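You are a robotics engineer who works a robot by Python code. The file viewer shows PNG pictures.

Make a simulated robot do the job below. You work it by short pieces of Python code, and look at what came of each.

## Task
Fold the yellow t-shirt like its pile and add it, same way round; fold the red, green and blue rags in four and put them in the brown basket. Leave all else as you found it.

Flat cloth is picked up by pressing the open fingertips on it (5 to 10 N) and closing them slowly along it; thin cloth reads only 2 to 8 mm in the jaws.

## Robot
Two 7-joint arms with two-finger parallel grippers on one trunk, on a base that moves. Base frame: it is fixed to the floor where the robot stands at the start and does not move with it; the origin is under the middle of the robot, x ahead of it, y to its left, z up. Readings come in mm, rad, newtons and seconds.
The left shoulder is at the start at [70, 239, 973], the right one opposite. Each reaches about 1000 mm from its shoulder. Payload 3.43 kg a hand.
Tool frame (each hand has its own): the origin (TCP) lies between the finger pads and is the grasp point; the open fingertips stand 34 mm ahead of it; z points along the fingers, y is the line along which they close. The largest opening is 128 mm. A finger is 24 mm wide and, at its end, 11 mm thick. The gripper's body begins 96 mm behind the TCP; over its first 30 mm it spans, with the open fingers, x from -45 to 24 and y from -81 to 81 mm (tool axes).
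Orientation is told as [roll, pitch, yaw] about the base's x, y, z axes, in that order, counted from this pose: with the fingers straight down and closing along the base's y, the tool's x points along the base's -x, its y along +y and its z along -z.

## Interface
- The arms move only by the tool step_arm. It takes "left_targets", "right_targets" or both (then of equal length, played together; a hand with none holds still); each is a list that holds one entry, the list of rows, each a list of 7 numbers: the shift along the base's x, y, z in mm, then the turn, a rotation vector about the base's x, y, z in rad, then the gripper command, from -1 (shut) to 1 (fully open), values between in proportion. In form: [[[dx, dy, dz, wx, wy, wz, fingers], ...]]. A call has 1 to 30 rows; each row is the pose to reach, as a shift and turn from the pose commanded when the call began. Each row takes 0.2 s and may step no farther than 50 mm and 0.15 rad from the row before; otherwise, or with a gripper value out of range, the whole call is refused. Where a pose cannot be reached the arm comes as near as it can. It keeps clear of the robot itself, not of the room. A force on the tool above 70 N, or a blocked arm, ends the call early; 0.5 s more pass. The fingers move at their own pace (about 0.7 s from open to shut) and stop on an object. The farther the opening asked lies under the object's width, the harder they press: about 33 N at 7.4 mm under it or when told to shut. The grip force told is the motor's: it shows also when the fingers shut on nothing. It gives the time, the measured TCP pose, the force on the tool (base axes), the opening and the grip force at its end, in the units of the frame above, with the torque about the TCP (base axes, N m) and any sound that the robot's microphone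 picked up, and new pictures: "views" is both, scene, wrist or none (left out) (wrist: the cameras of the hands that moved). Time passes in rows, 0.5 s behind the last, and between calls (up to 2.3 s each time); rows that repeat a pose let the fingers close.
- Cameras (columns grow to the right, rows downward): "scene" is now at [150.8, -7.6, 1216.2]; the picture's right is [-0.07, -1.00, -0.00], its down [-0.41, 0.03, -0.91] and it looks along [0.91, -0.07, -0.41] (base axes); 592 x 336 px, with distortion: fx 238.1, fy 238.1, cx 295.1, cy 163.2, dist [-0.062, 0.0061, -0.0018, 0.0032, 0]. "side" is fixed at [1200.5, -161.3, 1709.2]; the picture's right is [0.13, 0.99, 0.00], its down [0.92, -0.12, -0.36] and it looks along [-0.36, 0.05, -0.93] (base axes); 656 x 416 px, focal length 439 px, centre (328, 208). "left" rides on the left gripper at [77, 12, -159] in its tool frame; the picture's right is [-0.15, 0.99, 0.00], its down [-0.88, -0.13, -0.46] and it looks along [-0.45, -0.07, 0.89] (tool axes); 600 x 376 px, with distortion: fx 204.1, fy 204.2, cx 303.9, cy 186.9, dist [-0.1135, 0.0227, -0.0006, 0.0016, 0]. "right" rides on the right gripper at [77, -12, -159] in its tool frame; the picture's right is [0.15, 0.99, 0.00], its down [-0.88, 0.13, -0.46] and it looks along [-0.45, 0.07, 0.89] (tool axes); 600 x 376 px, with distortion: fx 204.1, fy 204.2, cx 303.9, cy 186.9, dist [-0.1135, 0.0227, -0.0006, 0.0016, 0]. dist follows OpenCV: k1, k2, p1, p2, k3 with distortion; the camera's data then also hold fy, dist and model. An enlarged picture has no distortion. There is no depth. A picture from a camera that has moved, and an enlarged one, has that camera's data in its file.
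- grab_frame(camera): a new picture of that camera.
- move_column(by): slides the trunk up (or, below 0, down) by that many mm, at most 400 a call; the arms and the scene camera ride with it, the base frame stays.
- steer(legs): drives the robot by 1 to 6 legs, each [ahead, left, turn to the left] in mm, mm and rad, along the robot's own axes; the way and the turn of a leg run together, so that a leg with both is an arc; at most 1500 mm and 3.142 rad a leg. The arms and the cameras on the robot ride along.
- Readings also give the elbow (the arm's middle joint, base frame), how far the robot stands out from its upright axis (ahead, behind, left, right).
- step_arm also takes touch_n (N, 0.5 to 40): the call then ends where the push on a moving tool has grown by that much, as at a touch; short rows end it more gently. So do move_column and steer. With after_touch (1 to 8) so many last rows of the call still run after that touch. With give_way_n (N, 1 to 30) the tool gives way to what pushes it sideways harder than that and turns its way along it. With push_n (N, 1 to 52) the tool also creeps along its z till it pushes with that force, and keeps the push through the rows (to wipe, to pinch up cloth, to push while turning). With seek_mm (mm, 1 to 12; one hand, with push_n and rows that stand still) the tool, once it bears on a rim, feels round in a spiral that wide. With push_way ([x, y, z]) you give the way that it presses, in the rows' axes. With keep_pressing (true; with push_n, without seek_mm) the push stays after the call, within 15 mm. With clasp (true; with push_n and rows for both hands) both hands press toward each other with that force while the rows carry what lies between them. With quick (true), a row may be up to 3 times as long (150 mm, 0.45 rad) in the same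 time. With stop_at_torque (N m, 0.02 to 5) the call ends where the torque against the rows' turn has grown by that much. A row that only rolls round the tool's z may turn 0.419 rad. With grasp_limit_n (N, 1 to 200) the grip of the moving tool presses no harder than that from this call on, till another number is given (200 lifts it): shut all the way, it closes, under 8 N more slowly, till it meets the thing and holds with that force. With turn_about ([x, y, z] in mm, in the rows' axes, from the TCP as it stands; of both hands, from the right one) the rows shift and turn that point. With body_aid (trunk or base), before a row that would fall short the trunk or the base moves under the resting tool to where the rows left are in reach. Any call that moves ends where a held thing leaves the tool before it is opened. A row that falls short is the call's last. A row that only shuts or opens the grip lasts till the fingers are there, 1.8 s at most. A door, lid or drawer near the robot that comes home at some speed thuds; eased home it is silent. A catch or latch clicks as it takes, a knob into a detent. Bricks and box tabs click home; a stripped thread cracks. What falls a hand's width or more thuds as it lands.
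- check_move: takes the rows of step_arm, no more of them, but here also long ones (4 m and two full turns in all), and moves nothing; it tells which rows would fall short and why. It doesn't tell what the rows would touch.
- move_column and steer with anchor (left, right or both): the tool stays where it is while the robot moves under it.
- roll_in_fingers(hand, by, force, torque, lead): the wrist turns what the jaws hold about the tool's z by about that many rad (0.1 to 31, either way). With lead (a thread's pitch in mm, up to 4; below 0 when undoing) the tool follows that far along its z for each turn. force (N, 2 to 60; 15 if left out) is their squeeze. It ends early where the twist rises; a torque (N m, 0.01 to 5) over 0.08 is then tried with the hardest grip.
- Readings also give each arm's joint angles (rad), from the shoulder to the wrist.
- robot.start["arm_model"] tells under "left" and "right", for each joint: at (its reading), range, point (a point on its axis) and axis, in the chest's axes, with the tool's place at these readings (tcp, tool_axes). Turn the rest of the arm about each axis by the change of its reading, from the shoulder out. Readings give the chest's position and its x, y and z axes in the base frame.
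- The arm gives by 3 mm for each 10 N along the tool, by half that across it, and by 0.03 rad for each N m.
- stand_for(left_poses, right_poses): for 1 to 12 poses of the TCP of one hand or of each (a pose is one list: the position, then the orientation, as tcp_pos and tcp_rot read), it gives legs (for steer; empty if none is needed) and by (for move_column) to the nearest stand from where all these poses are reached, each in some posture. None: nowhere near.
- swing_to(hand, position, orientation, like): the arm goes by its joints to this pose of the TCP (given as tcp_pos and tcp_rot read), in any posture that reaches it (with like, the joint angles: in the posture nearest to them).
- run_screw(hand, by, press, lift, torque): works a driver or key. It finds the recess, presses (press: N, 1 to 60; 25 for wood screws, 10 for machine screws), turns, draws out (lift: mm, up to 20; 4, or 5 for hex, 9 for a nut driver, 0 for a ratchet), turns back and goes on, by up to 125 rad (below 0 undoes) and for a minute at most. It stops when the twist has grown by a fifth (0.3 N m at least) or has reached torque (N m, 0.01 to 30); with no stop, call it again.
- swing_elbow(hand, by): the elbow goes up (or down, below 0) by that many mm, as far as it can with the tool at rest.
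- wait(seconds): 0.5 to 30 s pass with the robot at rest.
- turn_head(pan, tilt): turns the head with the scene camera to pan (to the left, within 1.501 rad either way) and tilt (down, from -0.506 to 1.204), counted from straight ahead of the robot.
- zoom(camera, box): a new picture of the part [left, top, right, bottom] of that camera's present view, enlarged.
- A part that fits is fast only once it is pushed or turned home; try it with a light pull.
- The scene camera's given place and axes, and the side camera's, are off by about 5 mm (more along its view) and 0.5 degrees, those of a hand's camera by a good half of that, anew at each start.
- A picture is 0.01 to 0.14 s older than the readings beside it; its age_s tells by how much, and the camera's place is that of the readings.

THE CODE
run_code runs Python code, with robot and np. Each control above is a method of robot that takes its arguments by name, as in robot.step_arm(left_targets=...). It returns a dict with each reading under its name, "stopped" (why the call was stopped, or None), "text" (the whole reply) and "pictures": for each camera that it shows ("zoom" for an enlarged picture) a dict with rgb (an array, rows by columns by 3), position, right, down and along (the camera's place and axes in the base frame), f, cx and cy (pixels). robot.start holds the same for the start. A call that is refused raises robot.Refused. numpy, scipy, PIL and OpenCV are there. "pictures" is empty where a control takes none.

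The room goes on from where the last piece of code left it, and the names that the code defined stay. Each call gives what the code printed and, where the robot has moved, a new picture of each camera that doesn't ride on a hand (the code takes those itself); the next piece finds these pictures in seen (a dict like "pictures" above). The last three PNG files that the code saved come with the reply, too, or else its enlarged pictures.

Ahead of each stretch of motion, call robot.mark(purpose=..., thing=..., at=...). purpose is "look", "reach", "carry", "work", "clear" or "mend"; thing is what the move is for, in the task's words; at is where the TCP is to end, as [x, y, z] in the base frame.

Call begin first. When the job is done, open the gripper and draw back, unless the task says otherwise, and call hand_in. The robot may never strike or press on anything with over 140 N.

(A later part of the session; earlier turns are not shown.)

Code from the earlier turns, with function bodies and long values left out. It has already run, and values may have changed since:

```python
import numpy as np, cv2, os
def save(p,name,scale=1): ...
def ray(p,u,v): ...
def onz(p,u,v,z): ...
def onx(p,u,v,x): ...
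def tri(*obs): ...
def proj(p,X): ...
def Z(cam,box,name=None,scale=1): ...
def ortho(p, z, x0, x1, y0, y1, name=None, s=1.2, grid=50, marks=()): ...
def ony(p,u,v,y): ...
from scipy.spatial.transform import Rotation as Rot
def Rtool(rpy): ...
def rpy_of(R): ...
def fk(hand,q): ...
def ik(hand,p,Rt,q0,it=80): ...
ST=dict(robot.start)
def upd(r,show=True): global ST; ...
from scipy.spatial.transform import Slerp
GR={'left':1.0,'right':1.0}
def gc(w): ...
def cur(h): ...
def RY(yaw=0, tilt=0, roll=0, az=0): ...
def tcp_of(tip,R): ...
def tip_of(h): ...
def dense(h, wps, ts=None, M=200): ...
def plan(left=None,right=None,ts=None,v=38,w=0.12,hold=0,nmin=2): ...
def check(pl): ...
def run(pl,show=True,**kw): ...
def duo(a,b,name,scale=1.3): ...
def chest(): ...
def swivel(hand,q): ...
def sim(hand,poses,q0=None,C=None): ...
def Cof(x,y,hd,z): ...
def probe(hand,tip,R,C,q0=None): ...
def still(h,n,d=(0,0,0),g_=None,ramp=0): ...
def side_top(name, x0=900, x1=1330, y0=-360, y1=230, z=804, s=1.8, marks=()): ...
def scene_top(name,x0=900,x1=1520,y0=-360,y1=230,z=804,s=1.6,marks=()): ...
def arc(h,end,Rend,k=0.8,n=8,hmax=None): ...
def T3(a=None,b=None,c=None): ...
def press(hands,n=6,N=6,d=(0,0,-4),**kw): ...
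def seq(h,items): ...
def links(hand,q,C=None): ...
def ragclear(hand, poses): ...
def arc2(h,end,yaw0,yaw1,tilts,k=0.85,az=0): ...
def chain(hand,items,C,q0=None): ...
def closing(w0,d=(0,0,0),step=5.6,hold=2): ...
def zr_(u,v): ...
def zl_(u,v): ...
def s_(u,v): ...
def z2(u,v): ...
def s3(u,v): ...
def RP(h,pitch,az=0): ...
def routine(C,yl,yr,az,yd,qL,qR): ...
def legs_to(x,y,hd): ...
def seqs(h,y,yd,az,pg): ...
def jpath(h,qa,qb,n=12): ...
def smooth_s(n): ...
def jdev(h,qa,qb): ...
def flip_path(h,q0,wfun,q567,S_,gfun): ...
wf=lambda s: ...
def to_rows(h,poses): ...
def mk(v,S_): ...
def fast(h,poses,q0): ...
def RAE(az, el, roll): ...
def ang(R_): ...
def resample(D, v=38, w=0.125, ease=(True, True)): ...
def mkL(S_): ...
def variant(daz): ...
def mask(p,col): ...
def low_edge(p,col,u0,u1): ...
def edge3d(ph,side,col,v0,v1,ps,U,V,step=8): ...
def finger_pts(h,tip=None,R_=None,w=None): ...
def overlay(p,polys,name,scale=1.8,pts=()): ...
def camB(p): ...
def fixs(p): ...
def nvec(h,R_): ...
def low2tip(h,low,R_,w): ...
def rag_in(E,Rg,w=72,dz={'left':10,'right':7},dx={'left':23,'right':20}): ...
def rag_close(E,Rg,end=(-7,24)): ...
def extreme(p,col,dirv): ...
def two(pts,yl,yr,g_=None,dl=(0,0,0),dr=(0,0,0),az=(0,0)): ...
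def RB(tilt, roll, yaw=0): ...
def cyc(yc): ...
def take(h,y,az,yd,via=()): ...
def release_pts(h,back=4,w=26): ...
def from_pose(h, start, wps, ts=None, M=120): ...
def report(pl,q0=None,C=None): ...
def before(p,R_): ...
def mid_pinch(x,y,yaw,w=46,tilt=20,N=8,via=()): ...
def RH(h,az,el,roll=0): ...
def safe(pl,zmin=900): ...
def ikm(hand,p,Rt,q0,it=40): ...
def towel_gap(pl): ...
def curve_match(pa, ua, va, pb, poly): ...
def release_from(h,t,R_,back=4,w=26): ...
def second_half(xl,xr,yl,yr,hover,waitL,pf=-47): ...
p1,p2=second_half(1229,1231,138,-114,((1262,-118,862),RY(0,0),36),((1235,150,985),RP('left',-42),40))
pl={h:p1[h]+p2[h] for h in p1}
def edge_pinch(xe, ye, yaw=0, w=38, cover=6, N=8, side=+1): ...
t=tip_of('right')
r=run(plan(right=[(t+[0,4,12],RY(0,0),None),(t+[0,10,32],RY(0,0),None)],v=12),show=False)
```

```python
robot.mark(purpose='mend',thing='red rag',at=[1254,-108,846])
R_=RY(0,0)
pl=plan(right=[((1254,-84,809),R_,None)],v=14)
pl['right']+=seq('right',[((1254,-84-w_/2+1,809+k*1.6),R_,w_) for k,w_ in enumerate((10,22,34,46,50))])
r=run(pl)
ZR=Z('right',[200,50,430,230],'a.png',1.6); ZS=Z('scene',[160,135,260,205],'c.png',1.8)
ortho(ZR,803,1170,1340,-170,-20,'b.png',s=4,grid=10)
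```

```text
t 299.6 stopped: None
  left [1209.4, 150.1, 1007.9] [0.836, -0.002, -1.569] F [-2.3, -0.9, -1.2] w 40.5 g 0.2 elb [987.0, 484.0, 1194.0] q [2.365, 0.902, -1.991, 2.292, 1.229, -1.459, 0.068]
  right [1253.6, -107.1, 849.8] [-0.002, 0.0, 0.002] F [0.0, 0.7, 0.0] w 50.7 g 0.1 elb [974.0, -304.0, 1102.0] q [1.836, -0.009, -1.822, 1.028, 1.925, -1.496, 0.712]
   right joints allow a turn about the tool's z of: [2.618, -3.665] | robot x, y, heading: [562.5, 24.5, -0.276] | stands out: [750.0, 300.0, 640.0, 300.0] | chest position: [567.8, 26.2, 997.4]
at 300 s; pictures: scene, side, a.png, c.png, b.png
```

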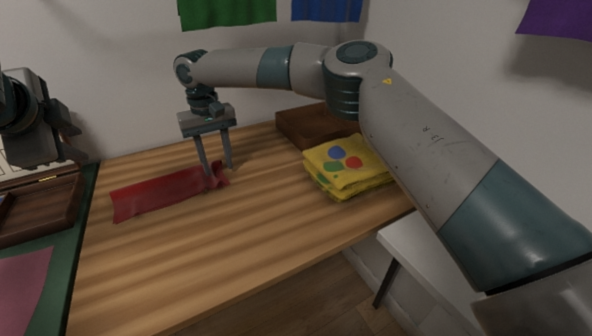

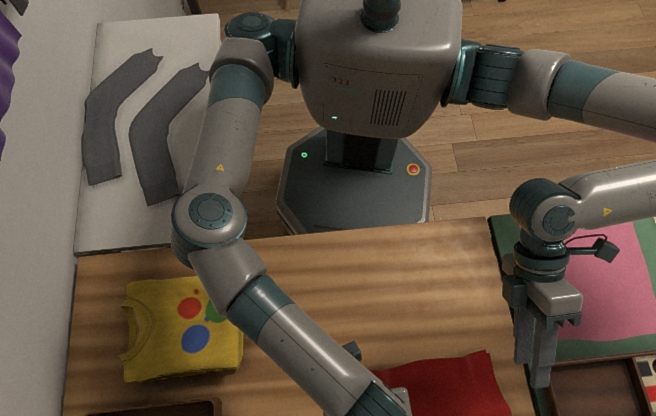

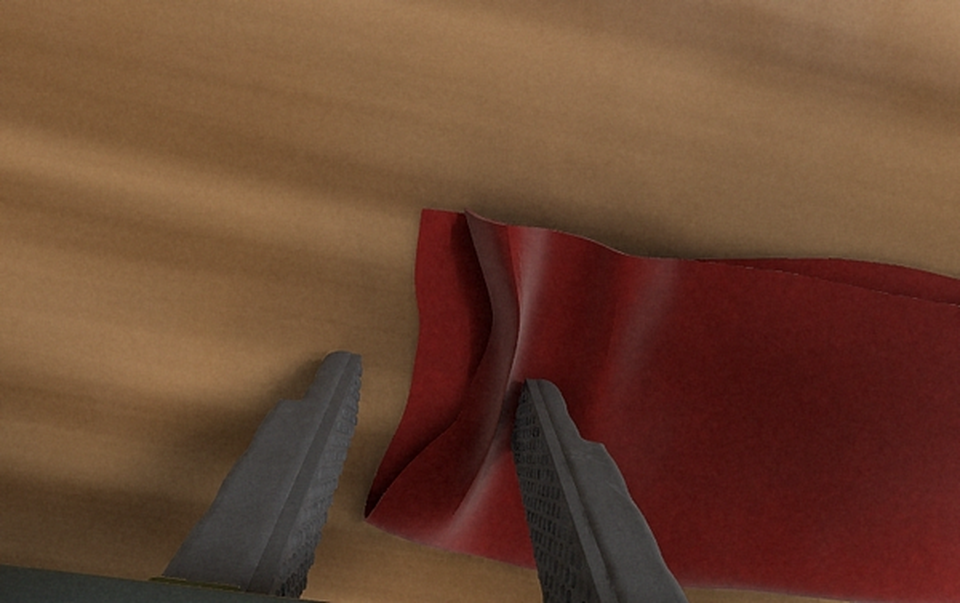

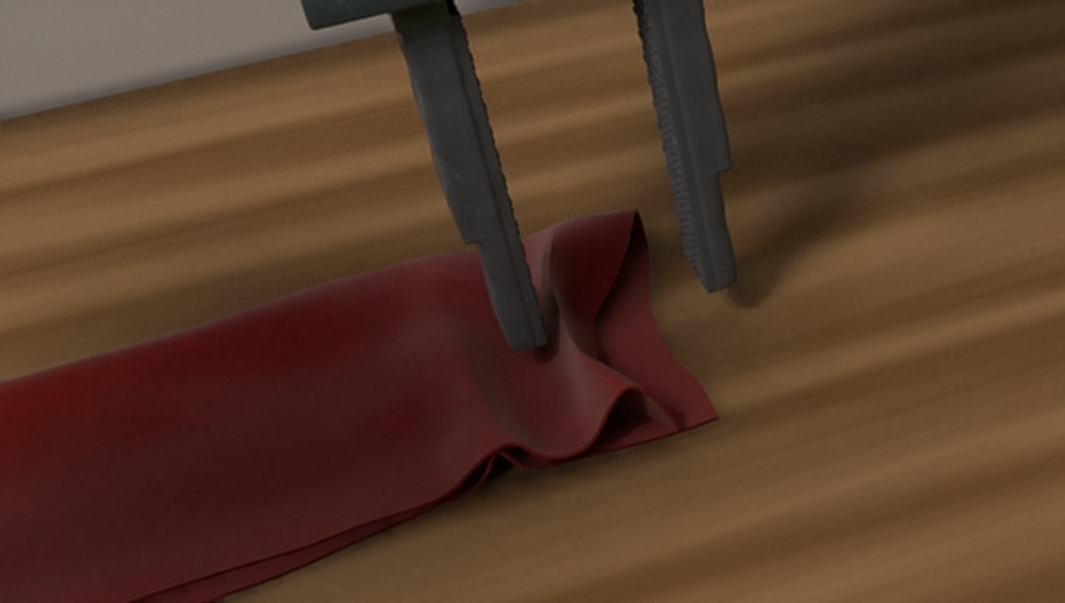

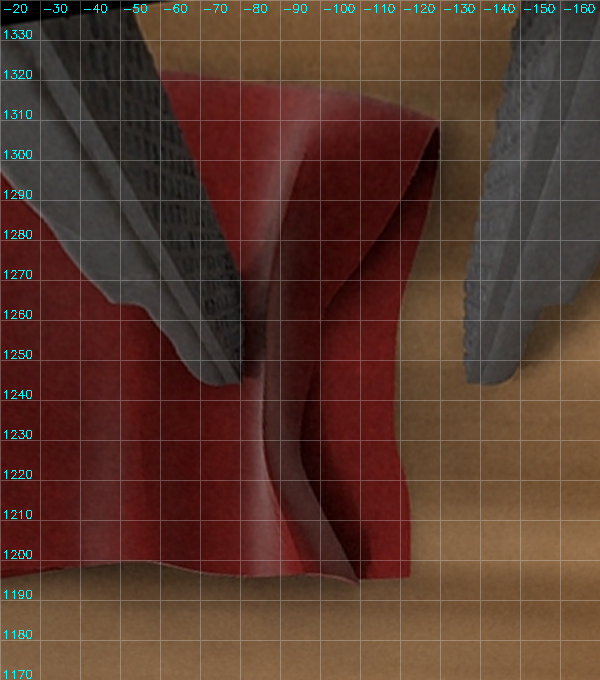

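```python
def edge_pinch(xe,ye,yaw=0,w=38,cover=6,N=8,side=+1,roll=0):
    R_=Rot.from_euler('z',yaw,degrees=True).as_matrix()@RY(0,0,roll=roll*side); u=RY(yaw,0)[:,1]*side; c0=np.array([xe,ye,0.])+u*(cover+w/2); c0[2]=802.3+6
    pl=plan(right=[(c0,R_,w)],v=22); run(pl,show=False)
    r=robot.step_arm(right_targets=[still('right',5,(0,0,-4),ramp=1)],push_n=N,push_way=[0,0,-1]); upd(r,False); print('pressed',tip_of('right').round(1),ST['right_contact_force'],ST['right_ft_torque'],ST['right_gripper_width'],ST['right_tcp_rot'])
    r=upd(robot.step_arm(right_targets=[closing(w,d=u*(w/2-2))],push_n=N,push_way=[0,0,-1])); GR['right']=-1.0
print(ST['right_ft_torque'])
edge_pinch(1250,-119.5,w=40,cover=6,roll=1.2)
ZR=Z('right',[200,50,430,230],'a.png',1.6)
robot.mark(purpose='carry',thing='red rag',at=[1250,-68,868])
t=tip_of('right'); r=run(plan(right=[(t+[0,3,12],RY(0,0),None),(t+[0,8,32],RY(0,0),None)],v=12),show=False); print(ST['right_gripper_width'],ST['right_grip_force'])
ZR=Z('right',[200,50,430,230],'b.png',1.6); ZS=Z('scene',[160,135,260,205],'c.png',1.8)
```

```text
[-0.12, 0.0, -0.01]
pressed [1249.7  -94.1  801.9] [0.2, 0.1, 9.6] [-0.19, 0.14, 0.01] 39.4 [0.019, -0.005, 0.0]
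t 304.0 stopped: None
  left [1209.1, 150.1, 1008.1] [0.836, -0.002, -1.569] F [-2.3, -1.2, -1.4] w 40.5 g 0.1 elb [988.0, 484.0, 1194.0] q [2.365, 0.902, -1.993, 2.292, 1.229, -1.459, 0.068]
  right [1250.0, -77.3, 835.8] [0.017, -0.005, -0.003] F [2.1, -1.8, 8.8] w 3.7 g 10.1 elb [979.0, -290.0, 1091.0] q [1.808, -0.042, -1.803, 1.033, 1.908, -1.471, 0.759]
   right joints allow a turn about the tool's z of: [2.443, -3.665] | robot x, y, heading: [562.5, 24.5, -0.276] | stands out: [740.0, 300.0, 640.0, 300.0] | chest position: [567.1, 26.2, 997.5]
3.7 10.2
at 305 s; pictures: scene, side, a.png, b.png, c.png
```

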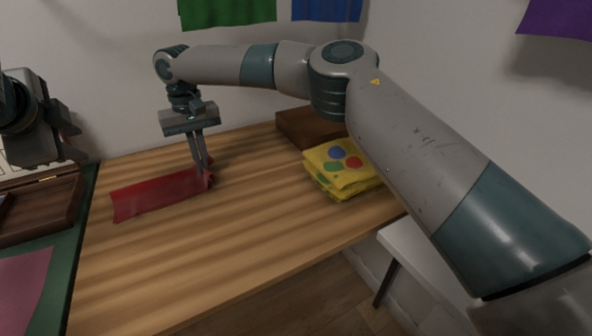

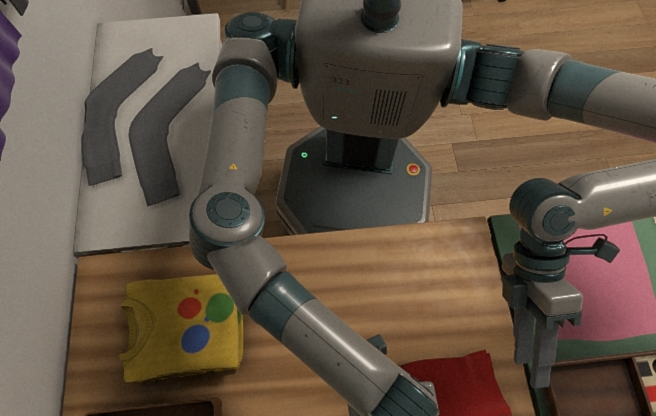

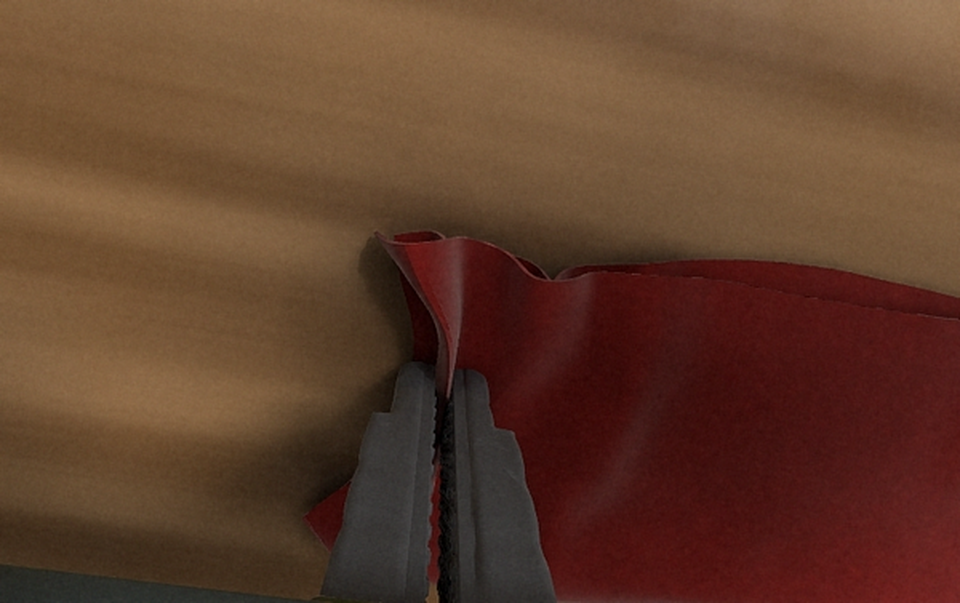

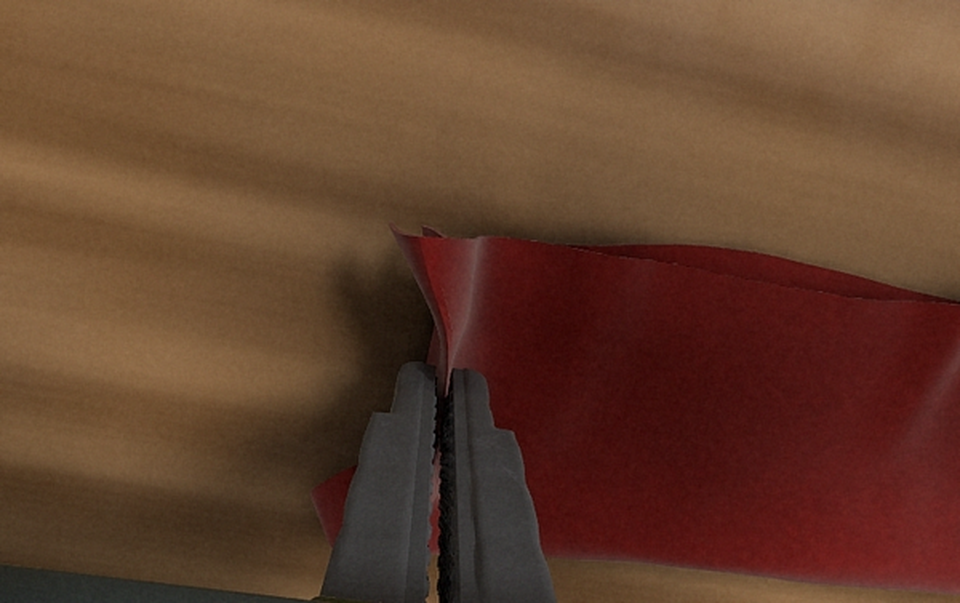

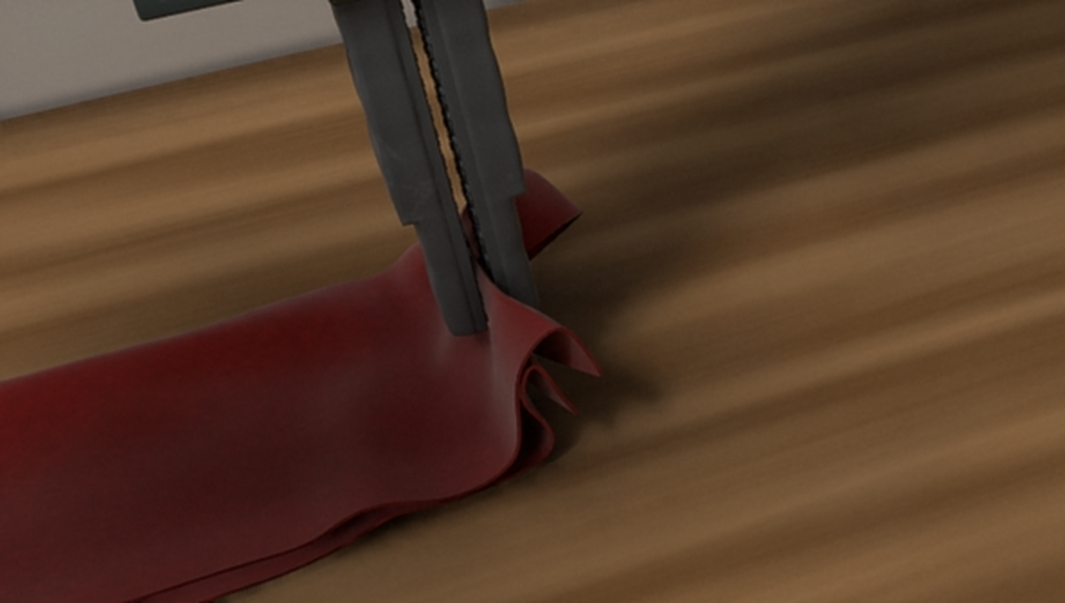

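```python
def to_basket(y0,zt=1128,yb=-478):
    t=tip_of('right')
    return [((t[0]-8,y0-25,900),RB(0,5,6),None),((1228,y0-70,1000),RB(0,14,25),None),((1222,(y0-300)/2-40,zt-22),RB(0,23,58),None),((1230,-365,zt),RB(0,26,84),None),((1238,yb,zt),RB(0,27,89),None)]
pl=plan(right=to_basket(-69),ts=[0.14,0.34,0.58,0.8,1],v=27,hold=2); report(pl); r=check(pl); print(towel_gap(pl))
def body_rag_gap(h,poses):
    # least gap between the gripper body / wrist and the rags still hanging (x>1325, z>1148)
    g_=1e3
    for p,R_,_ in poses:
        pts=[p+R_@[a,b,c_] for a in(-45,24) for b in(-81,81) for c_ in(-96,-130)]+[p+R_@[97,0,-159]]+[p+R_@[-65,0,-130]]
        for X in pts: g_=min(g_,np.hypot(max(0,1325-X[0]),max(0,1148-X[2])))
        X=p+R_@[0,0,-236]; g_=min(g_,np.hypot(max(0,1325-X[0]),max(0,1148-X[2]))-55)
    return round(g_)
print(body_rag_gap('right',pl['right']))
if 'every row' in r['text'] and safe(pl,960) and towel_gap(pl)>15 and body_rag_gap('right',pl['right'])>10:
    robot.mark(purpose='carry',thing='red rag',at=[1223,-478,1158])
    r=run(pl)
    HR=robot.grab_frame(camera='right')['pictures']['right']; save(HR,'a.png',1.8); ZS=fixs(Z('scene',[250,10,420,180],'c.png',1.8))
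```

```text
right 26 err 0 elbow z 1106 1251 y -499 -269 end [ 823. -500. 1201.] [ 2.13  0.55 -1.58  0.96  1.73 -1.61 -1.39]
26 rows; every row is in reach
1
26
at 305 s; pictures: scene, side
```

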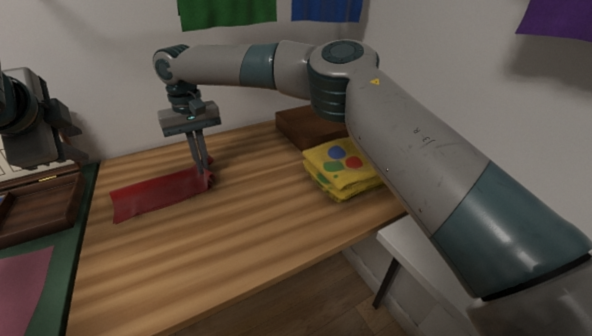

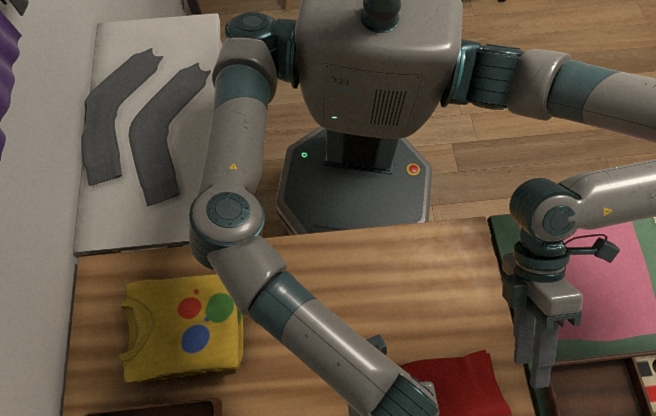

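```python
def simpath(h,start,wps,q0,C,n=8):
    # start=(tip,R); wps=[(name,tip,R)]
    out=[]; q=q0; p0,R0_=start
    for nm,p1_,R1_ in wps:
        sl=Slerp([0,1],Rot.from_matrix([R0_,R1_])); poses=[(tcp_of(np.array(p0)+(np.array(p1_)-np.array(p0))*s,sl(s).as_matrix()),sl(s).as_matrix(),0) for s in np.linspace(0,1,n+1)[1:]]
        o=sim(h,poses,q,C); q=o[-1][0]; E_=np.array([a[3] for a in o])
        g_=np.minimum(np.sqrt(np.maximum(0,E_[:,1]+566)**2+np.maximum(0,1175-E_[:,2])**2+np.maximum(0,E_[:,0]-925)**2)-65,E_[:,1]+590).min()
        out.append((nm,round(max(a[1] for a in o)),round(g_),o[-1][3].round(),q.round(2))); p0,R0_=p1_,R1_
    return out,q
def basket_seq(yb,az,zt=1128):
    return [('l1',(1228,-140,1000),RB(0,14,25)),('l2',(1222,-225,zt-22),RB(0,23,58)),('l3',(1230,-365,zt),RB(0,26,84+az)),('over',(1238,yb,zt),RB(0,27,89+az)),('touch',(1250,yb,1050),RB(0,30,89+az)),('turn',(1380,yb,920),RB(0,37,89+az)),('end',(1290,yb,818),RB(0,25,89+az)),('up',(1270,yb+40,920),RB(0,35,89+az))]
for st,yb,az in (((562.5,24.5,-0.276),-460,-6),((562.5,60,-0.30),-470,0),((550,70,-0.3),-470,0),((570,80,-0.35),-470,0)):
    C=Cof(*st,997); o,q=simpath('right',(tip_of('right'),cur('right')[1]),basket_seq(yb,az),np.array(ST['right_joint angles']),C); print(st,yb,az)
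    for a in o[2:]: print('   ',*a)
```

```text
(562.5, 24.5, -0.276) -460 -6
    l3 0 34 [ 836. -467. 1226.] [ 2.18  0.46 -1.62  1.18  1.72 -1.62 -0.91]
    over 0 5 [ 823. -496. 1207.] [ 2.15  0.54 -1.61  1.03  1.71 -1.6  -1.22]
    touch 0 -31 [ 812. -533. 1165.] [ 2.05  0.64 -1.64  1.26  1.63 -1.44 -1.09]
    turn 0 -25 [ 888. -493. 1088.] [ 1.81  0.48 -1.67  1.01  1.49 -1.1  -1.15]
    end 0 45 [ 851. -539. 1060.] [ 1.75  0.62 -1.73  1.29  1.51 -1.18 -1.03]
    up 0 6 [ 817. -555. 1105.] [ 1.89  0.7  -1.7   1.55  1.41 -1.19 -0.82]
(562.5, 60, -0.3) -470 0
    l3 0 56 [ 826. -445. 1217.] [ 2.15  0.47 -1.6   1.11  1.74 -1.61 -1.11]
    over 0 39 [ 822. -462. 1201.] [ 2.12  0.52 -1.59  0.85  1.74 -1.6  -1.48]
    touch 0 -1 [ 804. -505. 1155.] [ 2.02  0.64 -1.6   1.12  1.68 -1.43 -1.35]
    turn 0 5 [ 885. -458. 1077.] [ 1.77  0.46 -1.6   0.82  1.61 -1.09 -1.47]
    end 0 70 [ 840. -510. 1050.] [ 1.72  0.62 -1.68  1.15  1.59 -1.17 -1.31]
    up 0 25 [ 798. -534. 1091.] [ 1.85  0.72 -1.65  1.44  1.5  -1.15 -1.09]
(550, 70, -0.3) -470 0
    l3 0 74 [ 821. -427. 1217.] [ 2.15  0.45 -1.62  1.03  1.74 -1.6  -1.16]
    over 0 62 [ 823. -437. 1202.] [ 2.11  0.47 -1.6   0.74  1.74 -1.6  -1.55]
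    touch 0 17 [ 802. -486. 1156.] [ 2.01  0.61 -1.61  1.03  1.7  -1.42 -1.4 ]
    turn 0 23 [ 887. -429. 1076.] [ 1.76  0.4  -1.6   0.68  1.65 -1.1  -1.57]
    end 0 82 [ 839. -490. 1049.] [ 1.71  0.59 -1.69  1.05  1.61 -1.17 -1.38]
    up 0 31 [ 793. -518. 1092.] [ 1.85  0.7  -1.66  1.37  1.52 -1.14 -1.14]
(570, 80, -0.35) -470 0
    l3 0 76 [ 821. -425. 1216.] [ 2.14  0.43 -1.59  1.05  1.74 -1.6  -1.17]
    over 0 65 [ 824. -434. 1201.] [ 2.1   0.45 -1.58  0.75  1.74 -1.6  -1.56]
    touch 0 22 [ 803. -482. 1155.] [ 2.    0.58 -1.59  1.04  1.7  -1.43 -1.42]
    turn 0 27 [ 887. -429. 1075.] [ 1.76  0.38 -1.58  0.71  1.64 -1.1  -1.57]
    end 0 85 [ 839. -487. 1047.] [ 1.7   0.56 -1.67  1.07  1.61 -1.18 -1.39]
    up 0 35 [ 792. -514. 1089.] [ 1.83  0.68 -1.64  1.38  1.52 -1.14 -1.16]
at 305 s; pictures: none, as the robot has not moved
```

```python
robot.mark(purpose='carry',thing='red rag',at=[1222,-270,1140])
t=tip_of('right')
pl=plan(right=[((1244,-94,900),RB(0,5,6),None),((1234,-150,1000),RB(0,14,28),None),((1234,-235,1085),RB(0,24,64),None),((1240,-310,1110),RB(0,27,84),None)],ts=[0.17,0.45,0.77,1],v=27); report(pl); r=check(pl); print(towel_gap(pl),body_rag_gap('right',pl['right']))
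if 'every row' in r['text'] and safe(pl,960) and towel_gap(pl)>15 and body_rag_gap('right',pl['right'])>10:
    r=run(pl)
    r=upd(robot.steer(legs=legs_to(550,76,-0.3)))
    HR=robot.grab_frame(camera='right')['pictures']['right']; save(HR,'a.png',1.8); ZS=fixs(Z('scene',[200,10,420,190],'c.png',1.8))
```

```text
right 18 err 0 elbow z 1106 1237 y -455 -267 end [ 849. -455. 1220.] [ 2.15  0.43 -1.6   1.26  1.72 -1.56 -0.89]
18 rows; every row is in reach
46 26
t 309.5 stopped: None
  left [1209.3, 149.7, 1008.0] [0.836, 0.0, -1.569] F [-2.0, -0.8, -1.5] w 40.5 g 0.0 elb [987.0, 485.0, 1194.0] q [2.365, 0.904, -1.991, 2.292, 1.229, -1.459, 0.066]
  right [1224.8, -308.3, 1140.5] [-0.476, 0.002, 1.457] F [-0.3, 0.3, -0.2] w 3.7 g 10.1 elb [845.0, -458.0, 1223.0] q [2.169, 0.428, -1.611, 1.271, 1.724, -1.56, -0.874]
   right joints allow a turn about the tool's z of: [4.189, -2.094] | robot x, y, heading: [562.5, 24.5, -0.276] | stands out: [760.0, 300.0, 640.0, 460.0] | chest position: [567.2, 25.4, 996.9]
t 311.3 stopped: None
  left [1200.0, 185.6, 1007.8] [0.836, 0.0, -1.593] F [-2.1, -0.9, -1.4] w 40.5 g 0.1 elb [986.0, 526.0, 1194.0] q [2.365, 0.904, -1.993, 2.29, 1.229, -1.459, 0.065]
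  right [1204.7, -273.3, 1139.9] [-0.475, 0.002, 1.442] F [-0.7, -0.3, 0.1] w 3.7 g 10.4 elb [822.0, -413.0, 1223.0] q [2.168, 0.429, -1.607, 1.271, 1.726, -1.56, -0.883]
   robot x, y, heading: [551.0, 78.0, -0.3] | stands out: [760.0, 300.0, 640.0, 460.0] | chest position: [555.1, 76.3, 996.9]
at 312 s; pictures: scene, side, a.png, c.png
```

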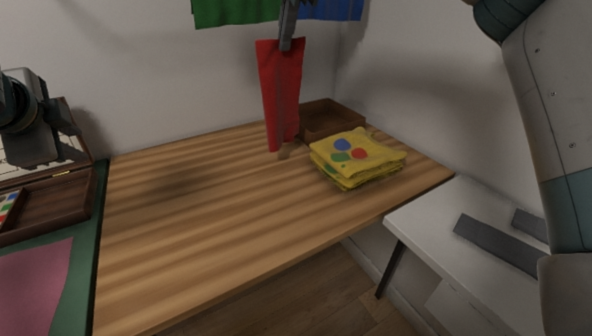

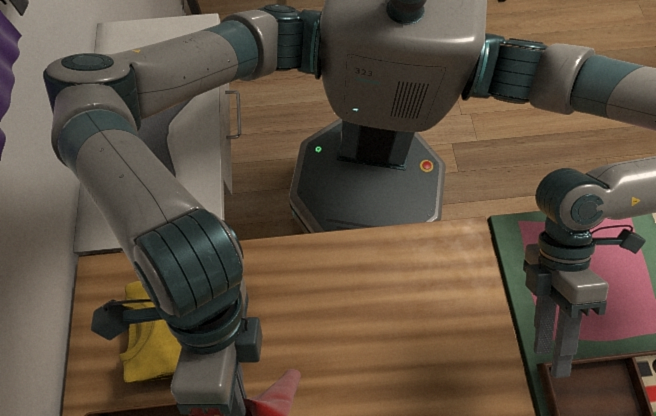

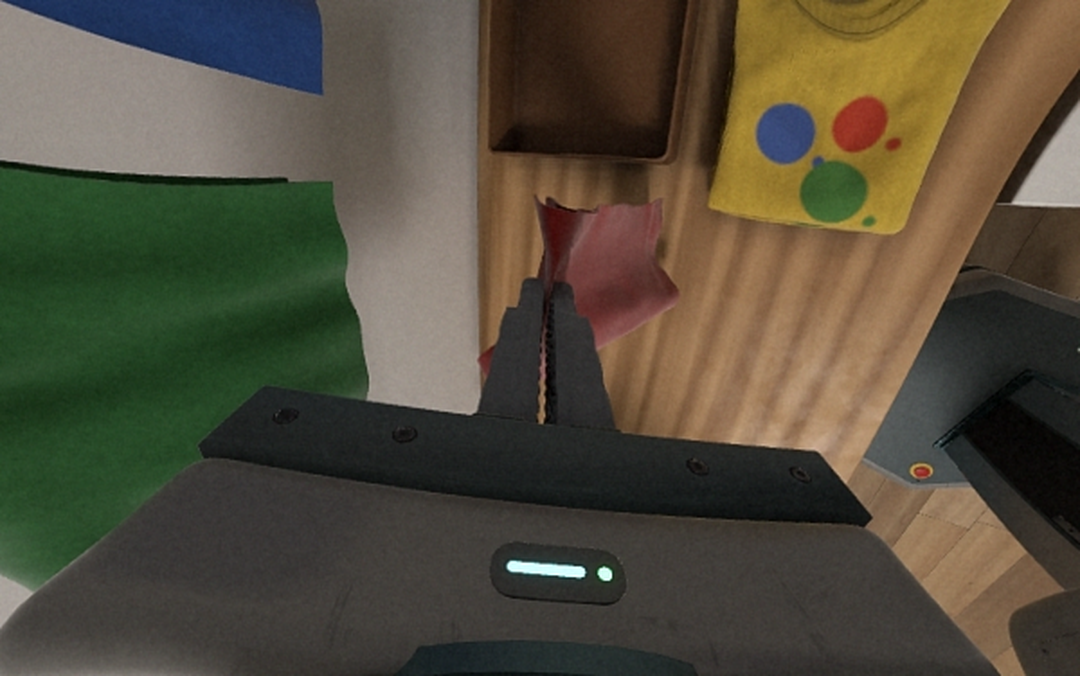

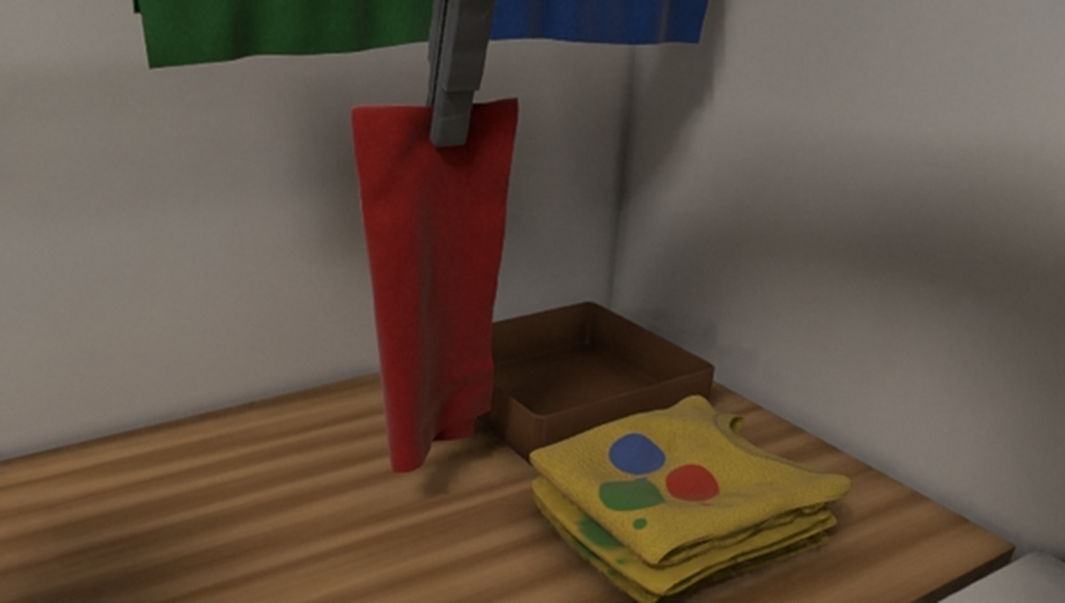

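```python
ZS=fixs(Z('scene',[240,30,370,170],'a.png',1.8)); ZR=Z('right',[250,0,420,220],'b.png',1.8); ZT=Z('side',[220,350,330,416],'c.png',1.4)
```

```text
at 313 s; pictures: a.png, b.png, c.png
```

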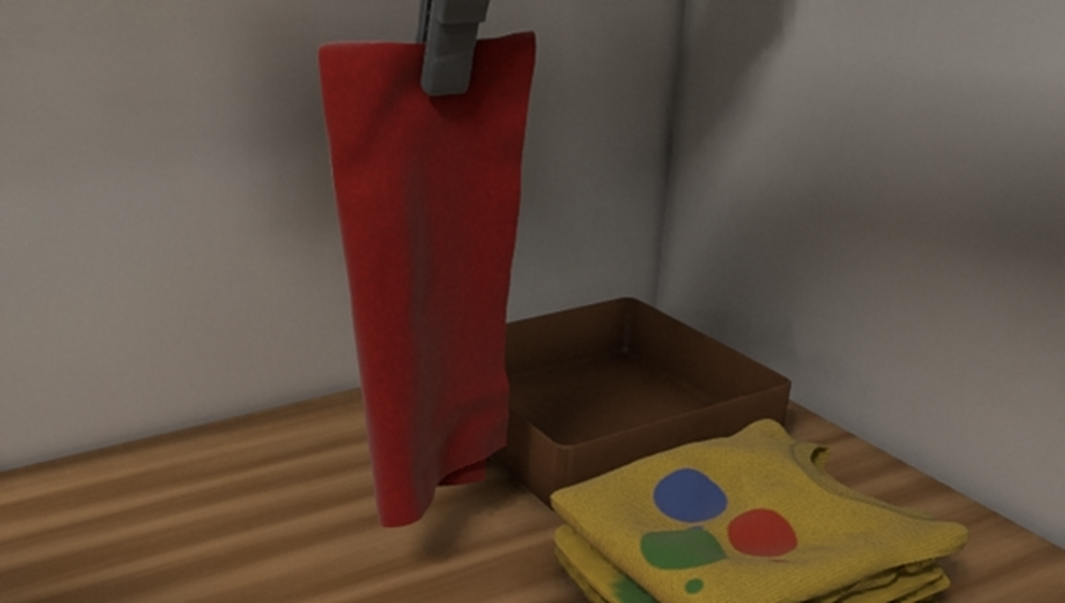

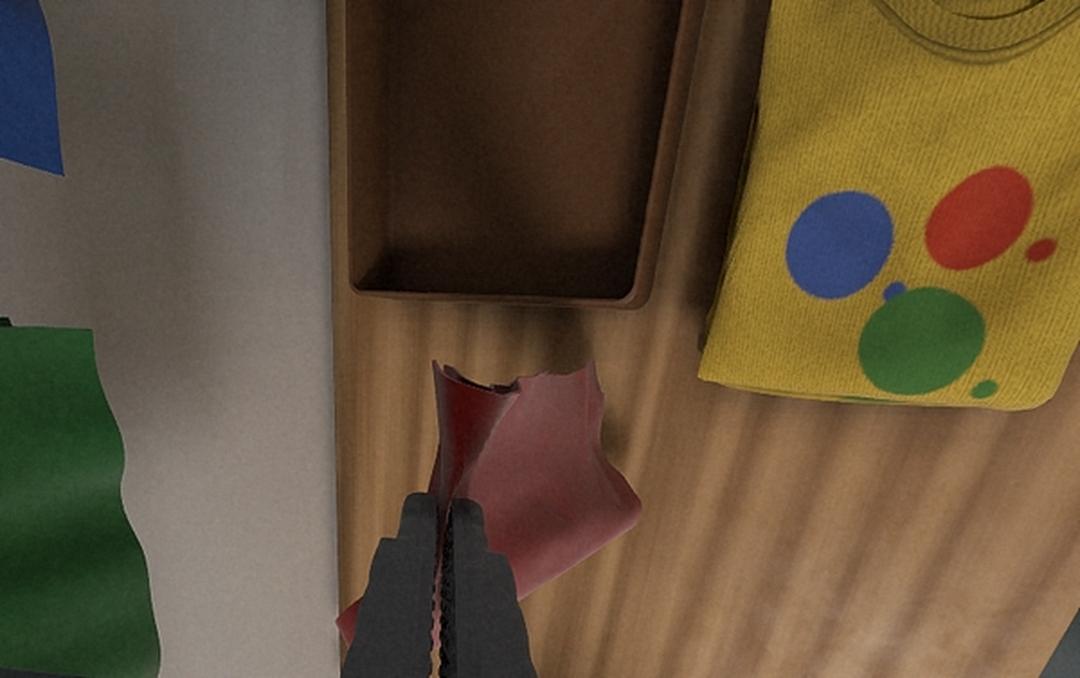

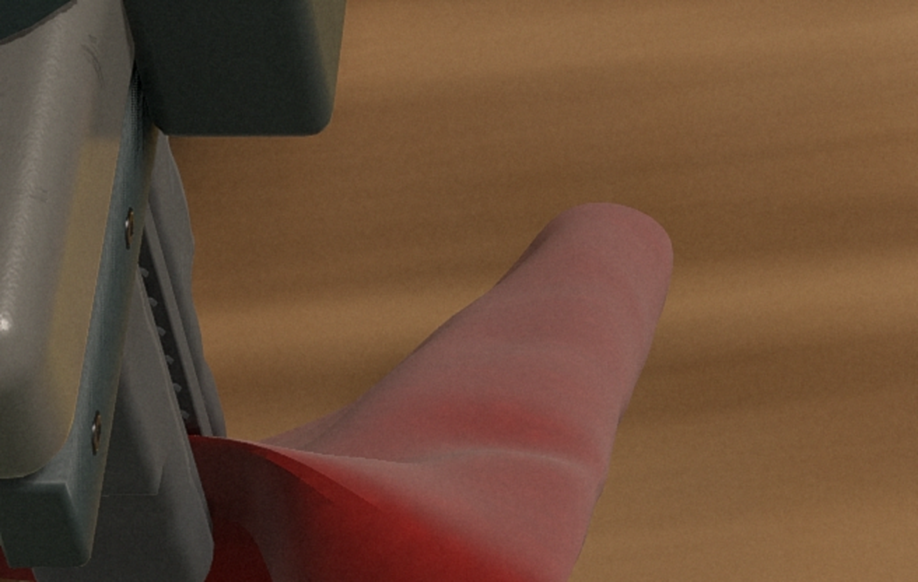

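```python
for nm,a_,b_ in (('right corner',(594,362),(506,447)),('inner bend',(603,455),(437,485)),('nose',(640,515),(400,526)),('top left',(338,622),(322,48)),('top right',(440,365),(535,33))):
    print(nm,tri((ZR,a_[0]/1.8,a_[1]/1.8),(ZS,b_[0]/1.8,b_[1]/1.8)))
print('nose/side',tri((ZR,640/1.8,515/1.8),(ZT,610/1.4,203/1.4)),tip_of('right').round())
print('rim near-left',tri((ZR,645/1.8,303/1.8),(ZS,560/1.8,447/1.8)))
for nm,b_ in (('near-right',(790,383)),('far-right',(628,297))): print(nm,onz(ZS,b_[0]/1.8,b_[1]/1.8,860).round())
print('far-left',onz(ZR,353/1.8,291/1.8,860).round(),'floor far-right',onz(ZS,626/1.8,350/1.8,805).round())
HL=robot.grab_frame(camera='left')['pictures']['left']; print(proj(HL,(1210,-240,880))); save(HL,'a.png',1.4)
```

```text
right corner (array([1228.22736449, -328.76968892,  861.08605604]), [0.9, 0.9])
inner bend (array([1214.30339212, -264.41299505,  855.82395074]), [0.1, 0.1])
nose (array([1182.38121441, -221.42383907,  853.69935826]), [1.9, 1.9])
top left (array([1262.42709018, -229.73030185, 1123.02634212]), [3.8, 3.8])
top right (array([1211.0095838 , -333.96335564, 1132.25069542]), [0.4, 0.4])
nose/side (array([1180.75534686, -223.22349969,  854.86779865]), [0.4, 0.4]) [1220. -275. 1110.]
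rim near-left (array([1202.05589094, -362.96734168,  863.37453218]), [2.8, 2.8])
near-right [1201. -587.  860.]
far-right [1421. -589.  860.]
far-left [1431. -372.  860.] floor far-right [1419. -591.  805.]
[296.26696467 326.1780524 ]
at 313 s; pictures: a.png
```

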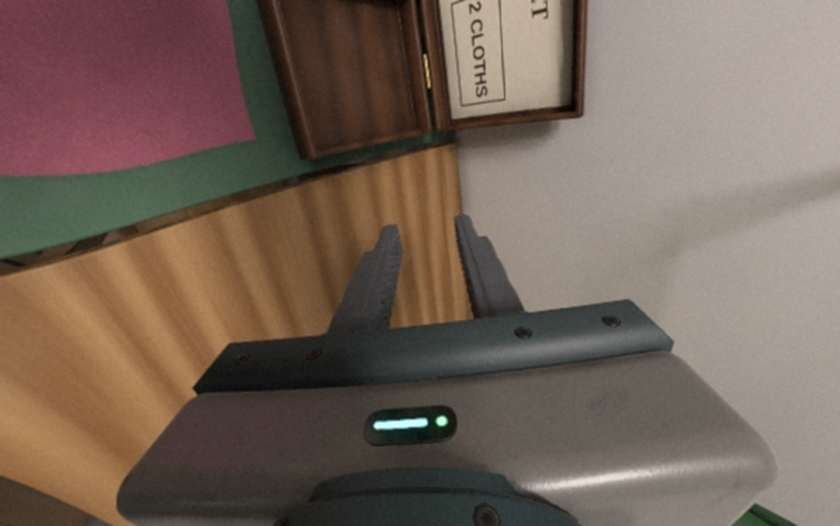

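```python
yb=-472
p1=plan(right=[((1236,-360,1131),RB(0,27,87),None),((1254,-455,1128),RB(0,27,89),None),((1262,yb,1100),RB(0,27,89),None)],ts=[0.42,0.82,1],v=20)
p2=resample({'right':from_pose('right',((1262,yb,1100),RB(0,27,89),0),[((1268,yb,1058),RB(0,30,89),None),((1327,yb,992),RB(0,36,89),None),((1384,yb,926),RB(0,39,89),None)],ts=[0.22,0.62,1])},v=15)
pl={'right':p1['right']+p2['right']}; report(pl); r=check(pl); print(towel_gap(pl),body_rag_gap('right',pl['right']))
if 'every row' in r['text'] and safe(pl,960) and towel_gap(pl)>12 and body_rag_gap('right',pl['right'])>8:
    run(p1,show=False); robot.mark(purpose='work',thing='red rag',at=[1363,yb,952]); r=run(p2)
    HR=robot.grab_frame(camera='right')['pictures']['right']; save(HR,'a.png',1.8); ZS=fixs(Z('scene',[270,50,400,170],'c.png',1.8))
```

```text
right 31 err 0 elbow z 1074 1220 y -466 -409 end [ 884. -426. 1074.] [ 1.76  0.42 -1.58  0.68  1.64 -1.07 -1.59]
31 rows; every row is in reach
39 9
t 320.6 stopped: None
  left [1199.5, 185.7, 1008.1] [0.836, 0.0, -1.593] F [-1.6, -0.8, -1.7] w 40.5 g 0.1 elb [985.0, 526.0, 1194.0] q [2.367, 0.904, -1.991, 2.292, 1.229, -1.459, 0.066]
  right [1362.4, -471.1, 952.1] [-0.681, 0.003, 1.557] F [-0.9, 0.1, 1.0] w 3.7 g 10.3 elb [878.9, -434.0, 1074.0] q [1.763, 0.435, -1.564, 0.728, 1.609, -1.075, -1.559]
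   right joints allow a turn about the tool's z of: [4.538, -1.396] | robot x, y, heading: [551.0, 77.9, -0.3] | stands out: [970.0, 300.0, 640.0, 460.0] | chest position: [555.3, 76.2, 997.1]
at 321 s; pictures: scene, side, a.png, c.png
```

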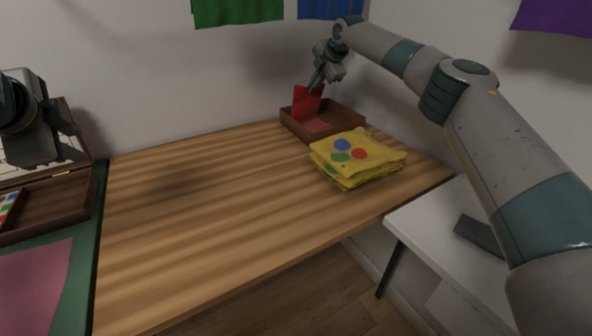

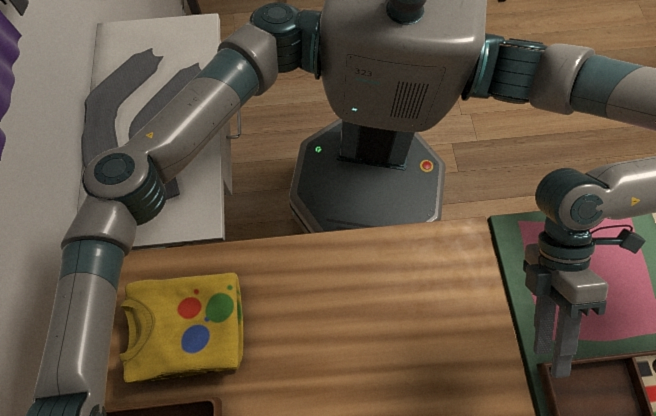

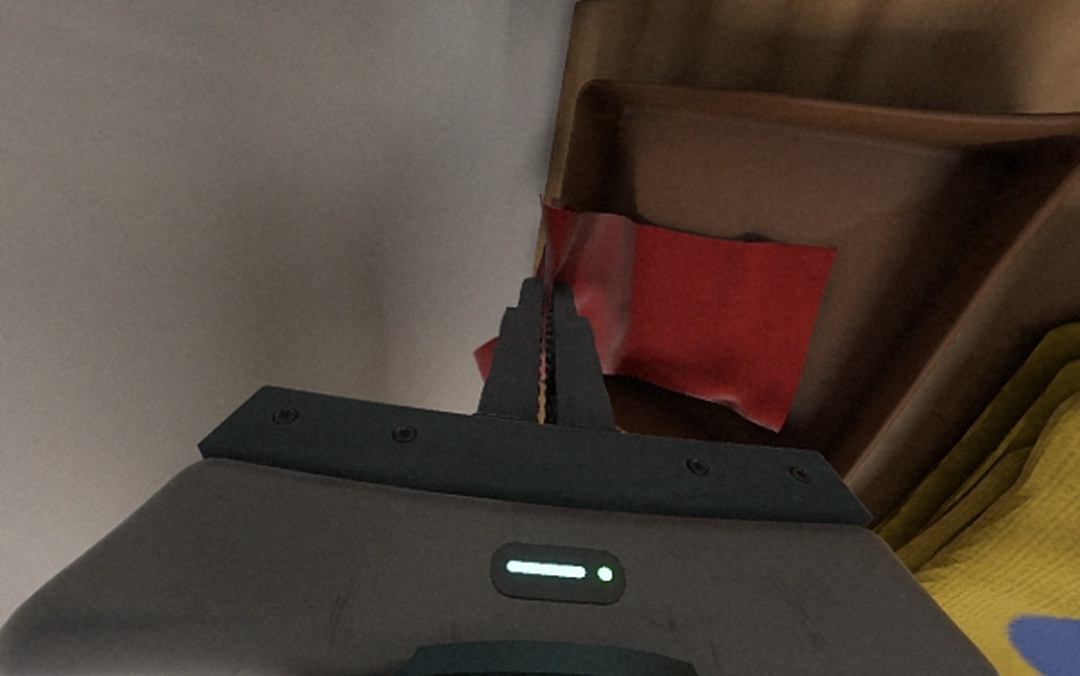

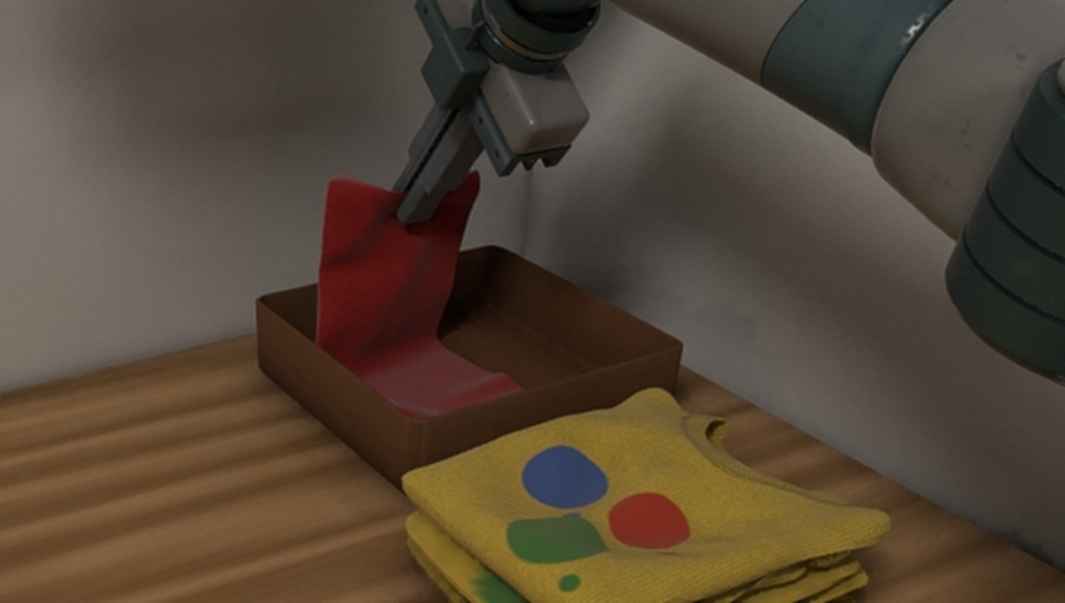

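```python
for nm,a_,b_ in (('open corner',(836,251),None),('fold corner',(779,432),None),('bend R',(635,222),(438,340)),('bend L',(610,375),None),('floor corner',(620,128),(489,305))):
    print(nm,onz(HR,a_[0]/1.8,a_[1]/1.8,806).round(), tri((HR,a_[0]/1.8,a_[1]/1.8),(ZS,b_[0]/1.8,b_[1]/1.8)) if b_ else '')
print('top L',tri((HR,474/1.8,352/1.8),(ZS,331/1.8,180/1.8)),'top R',tri((HR,552/1.8,203/1.8),(ZS,478/1.8,174/1.8)),tip_of('right').round())
ortho(HR,806,1190,1440,-610,-350,'a.png',s=3,grid=25); ZR=Z('right',[240,80,480,260],'b.png',1.8)
```

```text
open corner [1261. -526.  806.] 
fold corner [1245. -395.  806.] 
bend R [1397. -511.  806.] (array([1393.84378794, -513.71441374,  805.52031713]), [4.2, 4.2])
bend L [1387. -374.  806.] 
floor corner [1426. -577.  806.] (array([1416.93091625, -580.03770723,  813.08745366]), [6.3, 6.3])
top L (array([1420.51708316, -430.43073001,  942.14951418]), [1.8, 1.8]) top R (array([1374.6337725 , -529.52224868,  942.79498511]), [2.0, 2.0]) [1384. -471.  926.]
at 321 s; pictures: a.png, b.png
```

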